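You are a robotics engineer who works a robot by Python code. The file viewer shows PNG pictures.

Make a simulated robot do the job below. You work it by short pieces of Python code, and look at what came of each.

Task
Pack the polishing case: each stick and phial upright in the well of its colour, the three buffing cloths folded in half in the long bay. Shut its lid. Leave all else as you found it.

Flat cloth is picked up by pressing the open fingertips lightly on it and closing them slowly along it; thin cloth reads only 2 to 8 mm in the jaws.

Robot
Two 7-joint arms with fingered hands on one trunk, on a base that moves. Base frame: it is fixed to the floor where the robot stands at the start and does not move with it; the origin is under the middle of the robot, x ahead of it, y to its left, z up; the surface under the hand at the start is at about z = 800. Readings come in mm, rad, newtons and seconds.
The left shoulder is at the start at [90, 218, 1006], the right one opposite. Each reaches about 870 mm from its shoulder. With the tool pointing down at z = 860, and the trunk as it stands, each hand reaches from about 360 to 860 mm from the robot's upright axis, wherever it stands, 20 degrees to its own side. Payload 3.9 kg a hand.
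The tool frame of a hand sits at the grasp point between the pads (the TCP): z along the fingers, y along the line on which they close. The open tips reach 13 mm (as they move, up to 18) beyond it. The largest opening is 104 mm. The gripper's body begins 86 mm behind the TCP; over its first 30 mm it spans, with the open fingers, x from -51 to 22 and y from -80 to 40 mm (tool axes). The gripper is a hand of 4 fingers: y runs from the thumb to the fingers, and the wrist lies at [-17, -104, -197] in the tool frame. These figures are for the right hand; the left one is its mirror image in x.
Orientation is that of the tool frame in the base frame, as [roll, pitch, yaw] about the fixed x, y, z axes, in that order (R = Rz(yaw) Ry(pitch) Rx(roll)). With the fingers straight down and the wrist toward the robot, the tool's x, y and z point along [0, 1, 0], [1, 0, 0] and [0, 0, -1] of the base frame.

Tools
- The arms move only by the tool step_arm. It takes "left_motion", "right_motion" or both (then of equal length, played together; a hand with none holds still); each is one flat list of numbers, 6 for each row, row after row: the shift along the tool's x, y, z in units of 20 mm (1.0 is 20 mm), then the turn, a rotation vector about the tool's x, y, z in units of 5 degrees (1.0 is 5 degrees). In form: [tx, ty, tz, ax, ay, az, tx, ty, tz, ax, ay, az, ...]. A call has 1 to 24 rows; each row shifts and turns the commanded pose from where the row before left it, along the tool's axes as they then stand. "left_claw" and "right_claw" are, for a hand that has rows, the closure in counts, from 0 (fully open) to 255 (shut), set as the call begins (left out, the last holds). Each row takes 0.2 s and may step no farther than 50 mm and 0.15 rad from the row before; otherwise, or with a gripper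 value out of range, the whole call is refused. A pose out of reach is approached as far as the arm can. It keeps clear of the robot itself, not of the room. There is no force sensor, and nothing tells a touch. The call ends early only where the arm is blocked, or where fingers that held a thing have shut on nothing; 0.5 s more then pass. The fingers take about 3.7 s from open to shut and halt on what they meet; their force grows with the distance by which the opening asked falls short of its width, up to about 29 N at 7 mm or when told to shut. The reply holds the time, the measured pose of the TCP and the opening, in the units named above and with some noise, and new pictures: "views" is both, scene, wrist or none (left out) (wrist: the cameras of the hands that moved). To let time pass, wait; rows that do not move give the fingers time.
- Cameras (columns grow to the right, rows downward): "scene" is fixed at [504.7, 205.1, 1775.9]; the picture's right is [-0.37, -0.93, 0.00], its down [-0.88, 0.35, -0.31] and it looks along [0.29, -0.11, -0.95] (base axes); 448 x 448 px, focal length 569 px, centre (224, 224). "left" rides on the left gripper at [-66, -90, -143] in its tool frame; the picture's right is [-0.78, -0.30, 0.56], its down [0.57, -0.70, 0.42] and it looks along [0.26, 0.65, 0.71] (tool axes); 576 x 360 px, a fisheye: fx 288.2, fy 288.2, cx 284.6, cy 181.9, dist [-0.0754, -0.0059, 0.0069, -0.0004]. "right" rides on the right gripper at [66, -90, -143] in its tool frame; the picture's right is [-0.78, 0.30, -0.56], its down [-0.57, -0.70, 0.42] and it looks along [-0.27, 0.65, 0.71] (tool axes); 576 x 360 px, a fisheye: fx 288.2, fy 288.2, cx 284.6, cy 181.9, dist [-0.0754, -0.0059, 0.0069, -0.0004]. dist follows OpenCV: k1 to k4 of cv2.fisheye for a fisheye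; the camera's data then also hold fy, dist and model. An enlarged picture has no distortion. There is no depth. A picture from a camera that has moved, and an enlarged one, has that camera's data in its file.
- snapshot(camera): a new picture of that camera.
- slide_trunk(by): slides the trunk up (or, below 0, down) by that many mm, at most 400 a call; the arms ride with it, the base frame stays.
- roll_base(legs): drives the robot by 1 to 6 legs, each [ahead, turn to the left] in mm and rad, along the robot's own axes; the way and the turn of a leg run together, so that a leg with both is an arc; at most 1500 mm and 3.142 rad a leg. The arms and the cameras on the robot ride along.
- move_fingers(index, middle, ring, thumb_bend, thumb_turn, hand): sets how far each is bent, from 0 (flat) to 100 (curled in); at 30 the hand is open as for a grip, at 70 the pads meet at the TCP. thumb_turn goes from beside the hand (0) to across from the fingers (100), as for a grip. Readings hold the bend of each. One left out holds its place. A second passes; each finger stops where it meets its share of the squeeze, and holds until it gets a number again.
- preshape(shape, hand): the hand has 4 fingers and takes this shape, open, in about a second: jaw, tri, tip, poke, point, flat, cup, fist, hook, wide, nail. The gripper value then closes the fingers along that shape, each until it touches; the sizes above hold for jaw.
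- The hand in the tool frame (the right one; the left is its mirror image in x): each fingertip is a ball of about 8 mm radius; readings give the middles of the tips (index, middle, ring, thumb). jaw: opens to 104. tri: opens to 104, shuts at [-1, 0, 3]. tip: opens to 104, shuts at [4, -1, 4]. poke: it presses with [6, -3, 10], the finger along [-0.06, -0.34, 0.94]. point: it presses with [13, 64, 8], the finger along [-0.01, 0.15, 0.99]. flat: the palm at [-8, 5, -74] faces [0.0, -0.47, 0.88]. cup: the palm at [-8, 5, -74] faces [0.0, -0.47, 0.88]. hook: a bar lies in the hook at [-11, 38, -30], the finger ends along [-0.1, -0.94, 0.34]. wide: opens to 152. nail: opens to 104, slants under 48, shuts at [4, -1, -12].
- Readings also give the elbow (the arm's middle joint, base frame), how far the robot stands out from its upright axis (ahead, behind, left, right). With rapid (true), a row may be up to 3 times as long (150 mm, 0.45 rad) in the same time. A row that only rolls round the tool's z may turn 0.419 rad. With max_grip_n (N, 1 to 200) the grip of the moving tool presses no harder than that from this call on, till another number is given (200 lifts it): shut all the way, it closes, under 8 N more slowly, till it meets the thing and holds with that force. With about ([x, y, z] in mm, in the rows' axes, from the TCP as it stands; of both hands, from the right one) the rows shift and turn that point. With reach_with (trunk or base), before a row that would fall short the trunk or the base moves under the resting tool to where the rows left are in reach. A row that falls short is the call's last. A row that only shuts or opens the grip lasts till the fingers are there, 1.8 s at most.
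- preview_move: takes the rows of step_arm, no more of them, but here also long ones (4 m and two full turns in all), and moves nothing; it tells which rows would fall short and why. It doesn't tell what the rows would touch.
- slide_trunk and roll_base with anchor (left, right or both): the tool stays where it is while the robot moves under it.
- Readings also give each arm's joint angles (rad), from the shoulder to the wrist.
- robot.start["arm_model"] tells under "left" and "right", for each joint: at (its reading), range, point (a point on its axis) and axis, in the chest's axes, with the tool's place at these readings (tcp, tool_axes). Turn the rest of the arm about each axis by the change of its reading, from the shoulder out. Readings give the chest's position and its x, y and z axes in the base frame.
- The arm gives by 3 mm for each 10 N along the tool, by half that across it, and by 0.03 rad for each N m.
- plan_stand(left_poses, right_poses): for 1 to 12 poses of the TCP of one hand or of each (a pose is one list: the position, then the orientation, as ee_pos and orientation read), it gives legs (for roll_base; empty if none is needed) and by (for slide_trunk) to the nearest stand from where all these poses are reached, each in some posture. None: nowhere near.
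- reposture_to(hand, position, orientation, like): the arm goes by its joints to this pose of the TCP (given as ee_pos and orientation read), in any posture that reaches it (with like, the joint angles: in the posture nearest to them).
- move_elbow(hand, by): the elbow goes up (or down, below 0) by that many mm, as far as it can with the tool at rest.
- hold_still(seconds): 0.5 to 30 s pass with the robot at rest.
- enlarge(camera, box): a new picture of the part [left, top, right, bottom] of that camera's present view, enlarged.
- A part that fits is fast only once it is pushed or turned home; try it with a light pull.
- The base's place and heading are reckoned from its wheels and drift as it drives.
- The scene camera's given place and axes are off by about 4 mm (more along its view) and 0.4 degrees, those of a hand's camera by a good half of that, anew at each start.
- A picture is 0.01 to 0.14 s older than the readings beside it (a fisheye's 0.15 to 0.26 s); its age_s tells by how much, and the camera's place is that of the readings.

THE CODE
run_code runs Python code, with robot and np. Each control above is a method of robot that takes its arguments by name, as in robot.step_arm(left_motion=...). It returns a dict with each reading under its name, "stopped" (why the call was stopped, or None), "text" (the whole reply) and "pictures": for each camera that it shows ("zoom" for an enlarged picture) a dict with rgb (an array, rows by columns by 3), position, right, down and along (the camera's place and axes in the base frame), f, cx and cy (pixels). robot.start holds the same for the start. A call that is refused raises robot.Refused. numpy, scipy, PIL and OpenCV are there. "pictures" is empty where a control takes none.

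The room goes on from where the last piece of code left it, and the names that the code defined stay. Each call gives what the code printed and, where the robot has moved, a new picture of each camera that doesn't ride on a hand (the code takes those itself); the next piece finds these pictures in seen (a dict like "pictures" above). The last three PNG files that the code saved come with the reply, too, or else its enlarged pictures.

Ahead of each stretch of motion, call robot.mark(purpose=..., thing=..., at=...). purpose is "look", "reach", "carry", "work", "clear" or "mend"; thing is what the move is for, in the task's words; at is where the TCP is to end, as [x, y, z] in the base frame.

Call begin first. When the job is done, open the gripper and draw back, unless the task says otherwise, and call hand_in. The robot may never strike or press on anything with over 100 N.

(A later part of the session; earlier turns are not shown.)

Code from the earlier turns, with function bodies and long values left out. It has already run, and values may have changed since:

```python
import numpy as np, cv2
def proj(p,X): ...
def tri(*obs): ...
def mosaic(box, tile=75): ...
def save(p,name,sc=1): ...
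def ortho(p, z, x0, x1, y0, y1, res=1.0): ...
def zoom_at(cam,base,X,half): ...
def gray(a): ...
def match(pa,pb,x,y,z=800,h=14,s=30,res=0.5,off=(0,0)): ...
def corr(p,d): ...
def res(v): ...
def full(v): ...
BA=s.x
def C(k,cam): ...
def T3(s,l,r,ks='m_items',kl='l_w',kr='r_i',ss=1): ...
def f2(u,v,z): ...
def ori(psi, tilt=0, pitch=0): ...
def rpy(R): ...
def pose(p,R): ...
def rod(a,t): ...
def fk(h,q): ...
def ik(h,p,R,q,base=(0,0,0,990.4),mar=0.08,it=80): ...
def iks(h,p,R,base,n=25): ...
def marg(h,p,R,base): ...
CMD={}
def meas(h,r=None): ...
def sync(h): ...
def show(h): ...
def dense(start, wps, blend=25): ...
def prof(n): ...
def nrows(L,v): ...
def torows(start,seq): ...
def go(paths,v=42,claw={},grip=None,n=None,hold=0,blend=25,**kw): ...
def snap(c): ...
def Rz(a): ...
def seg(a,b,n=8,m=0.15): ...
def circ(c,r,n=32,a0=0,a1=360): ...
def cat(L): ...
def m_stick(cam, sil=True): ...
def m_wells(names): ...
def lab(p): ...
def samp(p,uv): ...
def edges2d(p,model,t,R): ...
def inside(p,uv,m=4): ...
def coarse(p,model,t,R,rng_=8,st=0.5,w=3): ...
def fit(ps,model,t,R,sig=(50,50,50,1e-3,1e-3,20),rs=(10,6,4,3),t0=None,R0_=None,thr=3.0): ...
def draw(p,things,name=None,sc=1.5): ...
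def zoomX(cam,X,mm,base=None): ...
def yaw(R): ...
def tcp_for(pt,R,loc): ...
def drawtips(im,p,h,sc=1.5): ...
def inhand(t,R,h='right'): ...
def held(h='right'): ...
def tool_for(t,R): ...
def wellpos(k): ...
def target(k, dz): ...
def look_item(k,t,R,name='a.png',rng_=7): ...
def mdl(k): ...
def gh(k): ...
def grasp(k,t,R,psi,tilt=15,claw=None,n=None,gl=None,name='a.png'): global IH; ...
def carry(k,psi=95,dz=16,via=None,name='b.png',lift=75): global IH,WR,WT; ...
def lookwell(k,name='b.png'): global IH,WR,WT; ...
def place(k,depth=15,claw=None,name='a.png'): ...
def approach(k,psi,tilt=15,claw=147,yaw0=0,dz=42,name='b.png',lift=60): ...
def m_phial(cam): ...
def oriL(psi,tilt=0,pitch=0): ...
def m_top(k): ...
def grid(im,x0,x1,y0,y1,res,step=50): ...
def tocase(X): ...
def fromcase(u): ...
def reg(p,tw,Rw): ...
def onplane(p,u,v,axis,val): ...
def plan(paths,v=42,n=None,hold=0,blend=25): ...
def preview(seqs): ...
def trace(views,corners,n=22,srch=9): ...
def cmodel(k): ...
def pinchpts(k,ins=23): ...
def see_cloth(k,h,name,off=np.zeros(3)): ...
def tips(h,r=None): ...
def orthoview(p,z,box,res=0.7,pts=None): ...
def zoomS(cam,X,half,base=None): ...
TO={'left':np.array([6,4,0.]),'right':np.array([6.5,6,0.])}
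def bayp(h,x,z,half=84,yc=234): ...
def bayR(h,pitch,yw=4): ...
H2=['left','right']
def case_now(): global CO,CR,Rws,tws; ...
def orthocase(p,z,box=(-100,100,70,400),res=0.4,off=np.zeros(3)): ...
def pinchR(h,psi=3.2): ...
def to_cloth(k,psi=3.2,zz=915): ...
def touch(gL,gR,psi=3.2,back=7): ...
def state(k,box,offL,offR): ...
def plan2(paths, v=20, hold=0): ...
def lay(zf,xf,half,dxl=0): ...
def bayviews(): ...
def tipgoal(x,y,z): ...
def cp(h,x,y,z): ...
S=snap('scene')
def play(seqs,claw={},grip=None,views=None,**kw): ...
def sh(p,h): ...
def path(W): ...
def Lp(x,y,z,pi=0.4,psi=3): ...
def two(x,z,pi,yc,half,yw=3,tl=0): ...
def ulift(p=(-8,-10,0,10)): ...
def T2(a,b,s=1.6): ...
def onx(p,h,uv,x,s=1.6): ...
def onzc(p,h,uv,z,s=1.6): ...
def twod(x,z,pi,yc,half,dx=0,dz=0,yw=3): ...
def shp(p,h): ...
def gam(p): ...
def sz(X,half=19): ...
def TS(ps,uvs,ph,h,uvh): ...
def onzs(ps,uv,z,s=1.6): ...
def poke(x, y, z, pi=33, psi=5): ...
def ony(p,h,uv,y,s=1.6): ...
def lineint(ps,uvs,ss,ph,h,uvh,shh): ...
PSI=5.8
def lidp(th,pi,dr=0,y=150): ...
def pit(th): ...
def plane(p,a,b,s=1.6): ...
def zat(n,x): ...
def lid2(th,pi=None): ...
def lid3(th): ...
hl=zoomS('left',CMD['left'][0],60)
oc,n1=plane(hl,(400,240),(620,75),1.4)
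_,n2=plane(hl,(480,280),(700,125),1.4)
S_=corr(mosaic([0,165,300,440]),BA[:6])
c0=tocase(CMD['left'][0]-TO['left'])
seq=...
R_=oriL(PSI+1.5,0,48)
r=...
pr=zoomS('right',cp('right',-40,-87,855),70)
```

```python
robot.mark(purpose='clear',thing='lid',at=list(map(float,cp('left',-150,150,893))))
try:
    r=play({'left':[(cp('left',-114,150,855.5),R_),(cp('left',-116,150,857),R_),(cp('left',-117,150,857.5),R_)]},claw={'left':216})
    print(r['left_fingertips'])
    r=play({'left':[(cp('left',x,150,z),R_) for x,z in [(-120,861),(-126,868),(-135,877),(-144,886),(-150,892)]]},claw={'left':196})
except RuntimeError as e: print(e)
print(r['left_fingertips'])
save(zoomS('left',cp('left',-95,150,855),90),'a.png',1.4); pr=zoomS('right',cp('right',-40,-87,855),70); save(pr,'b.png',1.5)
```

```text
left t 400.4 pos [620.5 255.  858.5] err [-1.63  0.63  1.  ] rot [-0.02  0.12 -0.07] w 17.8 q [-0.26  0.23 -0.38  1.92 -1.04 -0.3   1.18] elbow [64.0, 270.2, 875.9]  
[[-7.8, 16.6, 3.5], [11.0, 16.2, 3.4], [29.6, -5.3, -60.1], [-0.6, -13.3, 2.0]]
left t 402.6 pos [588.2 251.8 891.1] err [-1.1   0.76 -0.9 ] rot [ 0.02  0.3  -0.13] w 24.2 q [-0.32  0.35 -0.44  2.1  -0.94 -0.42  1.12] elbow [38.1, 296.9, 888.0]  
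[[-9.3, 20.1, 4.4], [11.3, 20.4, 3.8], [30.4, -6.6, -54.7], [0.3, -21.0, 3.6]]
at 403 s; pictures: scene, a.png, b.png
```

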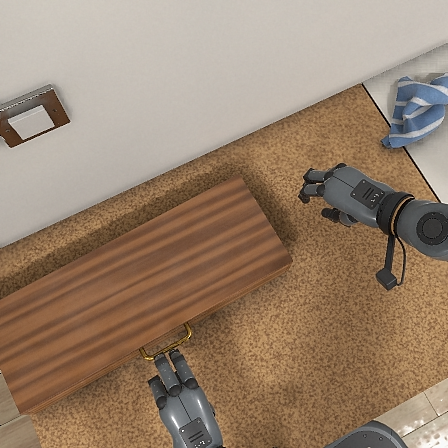

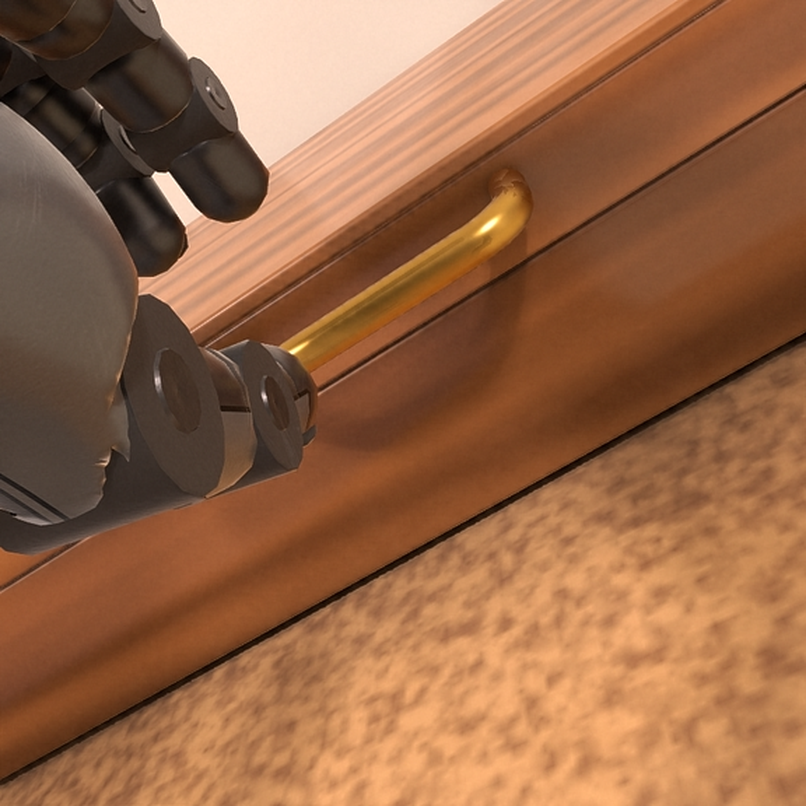

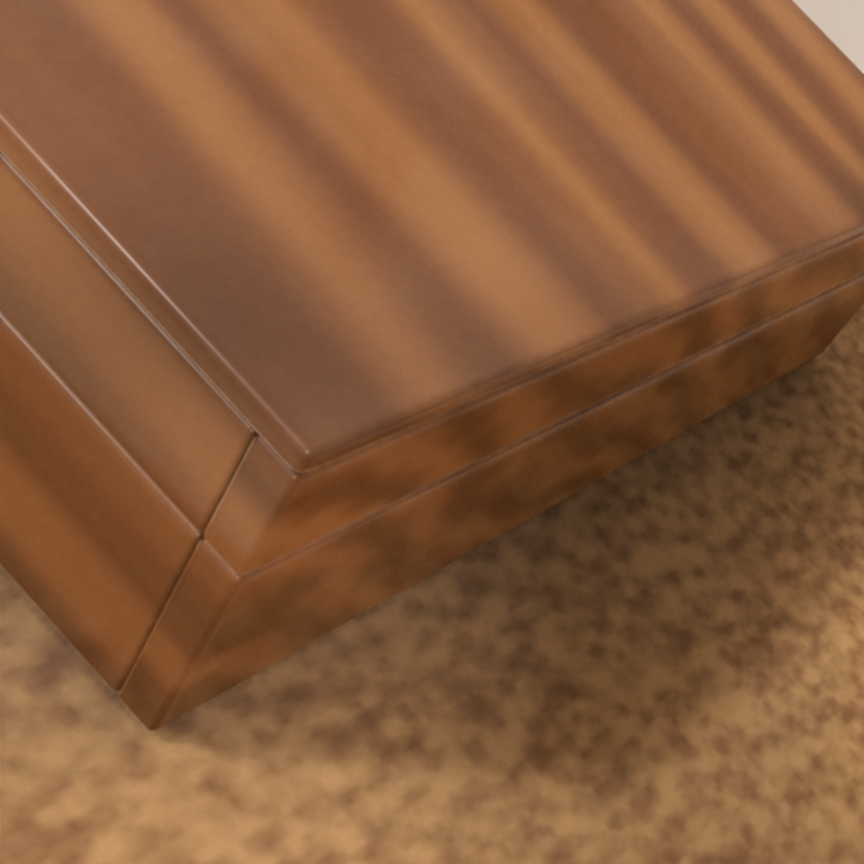

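```python
P={'left':[(np.array([530,300,985.]),oriL(6,0,25))],'right':[(np.array([610,-170,985.]),ori(10,0,12))]}
robot.mark(purpose='clear',thing='polishing case',at=[530.,300.,985.])
sq=plan2(P,v=18,hold=2); tx=preview(sq); print(len(sq['left']),tx[:200]); assert 'every row' in tx
r=play(sq,claw={h:0 for h in H2},grip=200)
S=snap('scene'); S0=robot.start['pictures']['scene']
save(np.hstack([S0['rgb'],S['rgb']]),'a.png',1.7)
save(np.hstack([snap('left')['rgb'],snap('right')['rgb']]),'b.png',1.3)
S_=corr(mosaic([0,165,300,440]),BA[:6]); save(orthocase(S_,882,box=(-140,120,-110,400),res=0.4),'c.png',1.1)
```

```text
15 left hand would fall short: row 10, 11, 12 (row 10: joint 4 at its end (1 is at the shoulder); short by 13.0 mm and 0.035 rad; another posture of the arm reaches the last pose; with reach_with the rob
Traceback (most recent call last):
  File "code173", line 4, in <module>
    sq=plan2(P,v=18,hold=2); tx=preview(sq); print(len(sq['left']),tx[:200]); assert 'every row' in tx
                                                                                     ^^^^^^^^^^^^^^^^^
AssertionError
at 403 s; pictures: scene
```

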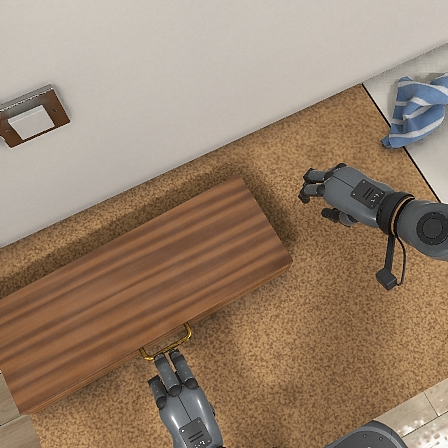

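```python
for tgt,pi in [([560,300,1000.],18),([570,310,1000.],12),([585,320,1010.],10)]:
    P={'left':[(np.array(tgt),oriL(6,0,pi))],'right':[(np.array([630,-170,985.]),ori(10,0,10))]}
    sq=plan2(P,v=18,hold=2); tx=preview(sq); print(len(sq['left']),tx[:120])
    if 'every row' in tx: break
assert 'every row' in tx
robot.mark(purpose='clear',thing='polishing case',at=tgt)
r=play(sq,claw={h:0 for h in H2},grip=200)
S=snap('scene'); S0=robot.start['pictures']['scene']
save(np.hstack([S0['rgb'],S['rgb']]),'a.png',1.7)
save(np.hstack([snap('left')['rgb'],snap('right')['rgb']]),'b.png',1.3)
S_=corr(mosaic([0,165,300,440]),BA[:6]); save(orthocase(S_,882,box=(-140,120,-110,400),res=0.4),'c.png',1.1)
```

```text
14 every row is in reach
left fingertips at the last pose, as now bent (base frame): [[581.0, 293.0, 1002.0], [578.0, 313.0
left t 407.8 pos [ 559.4  300.3 1000. ] err [-0.6  0.3  0. ] rot [0.34 0.01 0.03] w 95.5 q [ 0.12  0.74 -0.23  2.51  0.31 -1.45  0.66] elbow [150.0, 425.2, 944.1]  
right t 407.8 pos [ 628.2 -169.5  981.6] err [-1.8  0.5 -3.4] rot [ 0.2  -0.49 -0.19] w 103.7 q [ 0.05  0.53 -0.05  2.51  0.3  -1.66  0.48] elbow [288.0, -343.1, 909.0]
at 410 s; pictures: scene, a.png, b.png, c.png
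```

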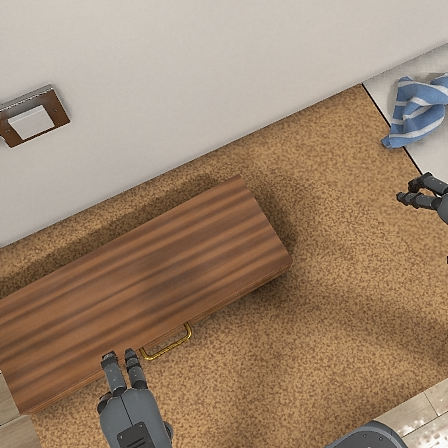

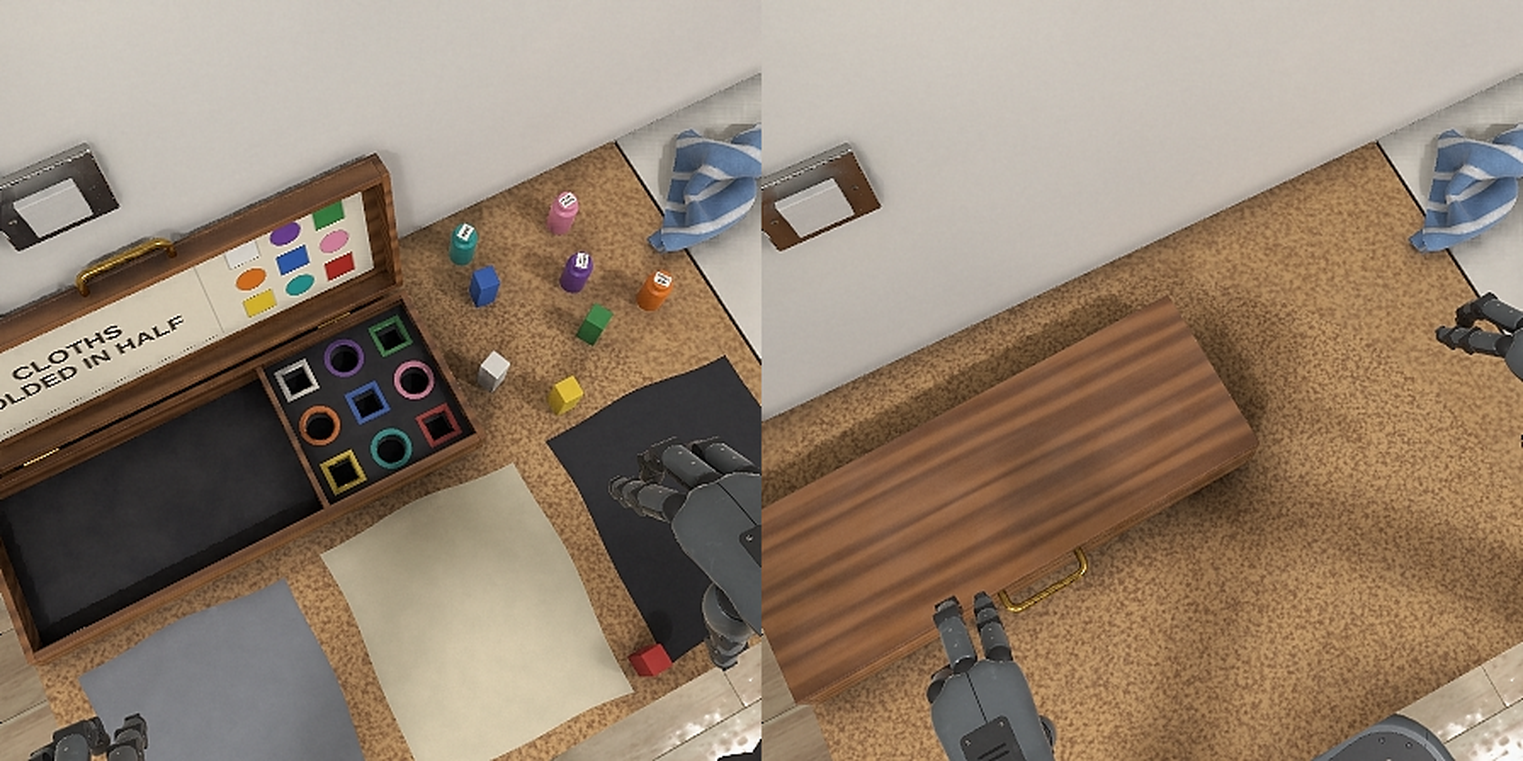

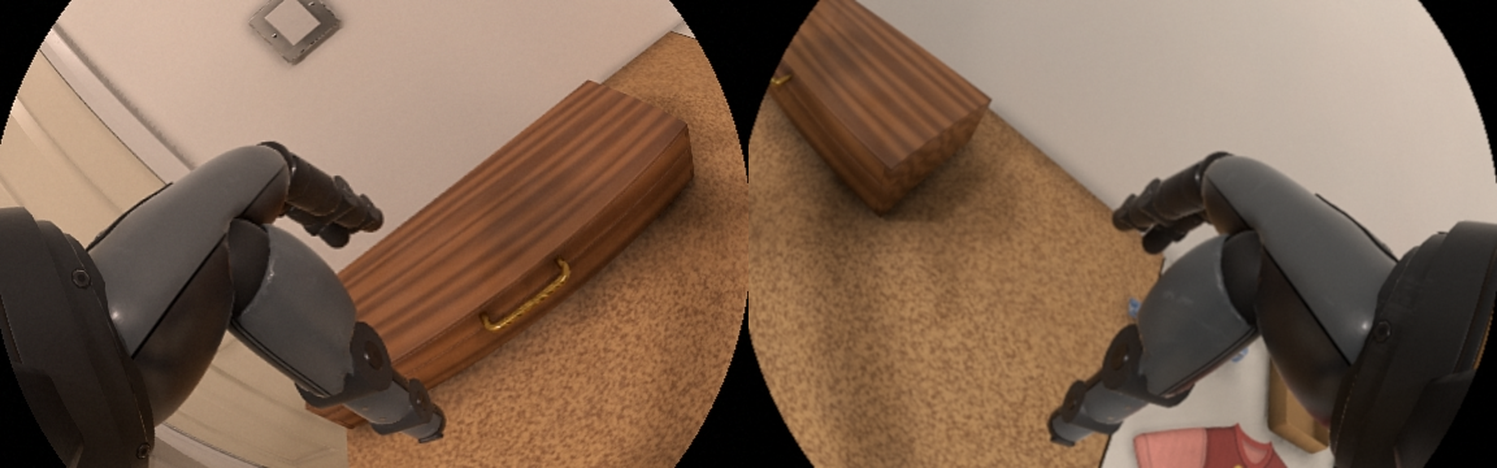

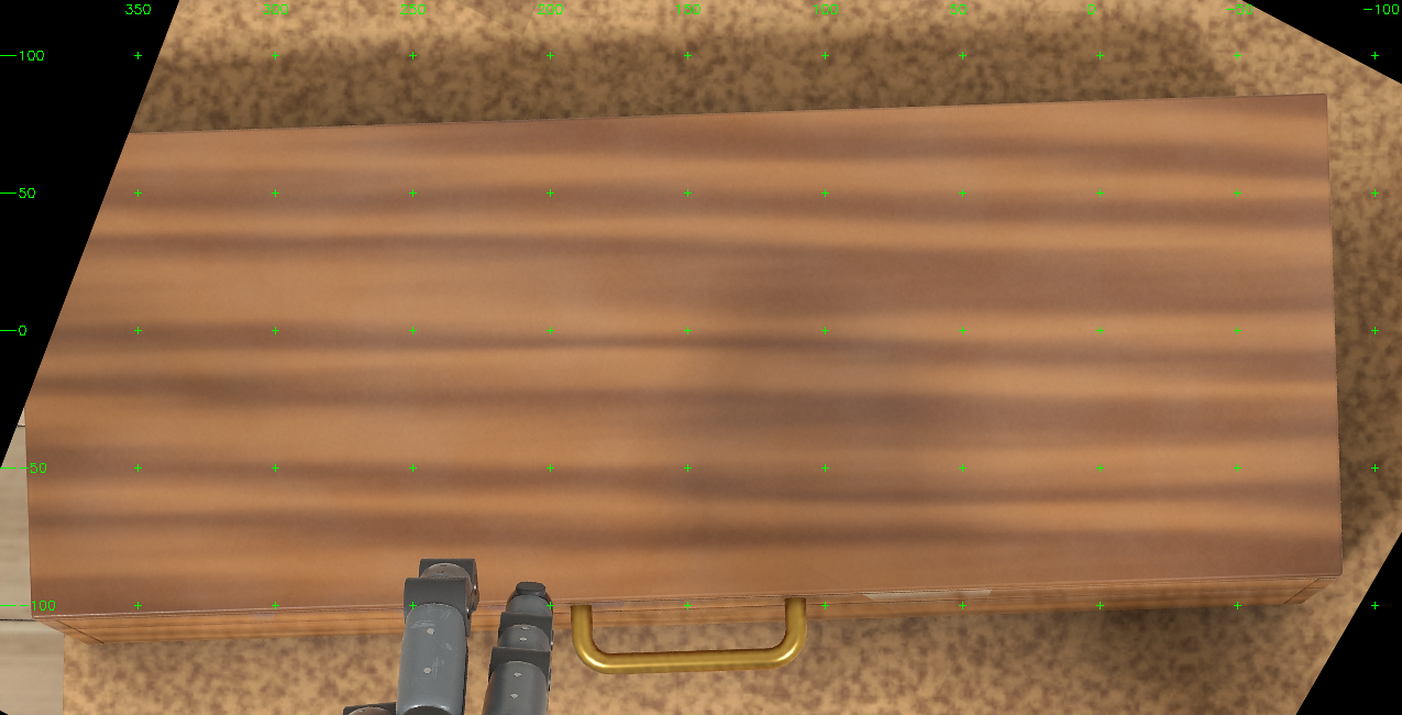

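Request:
hand_in()

```text
Handed in.
```

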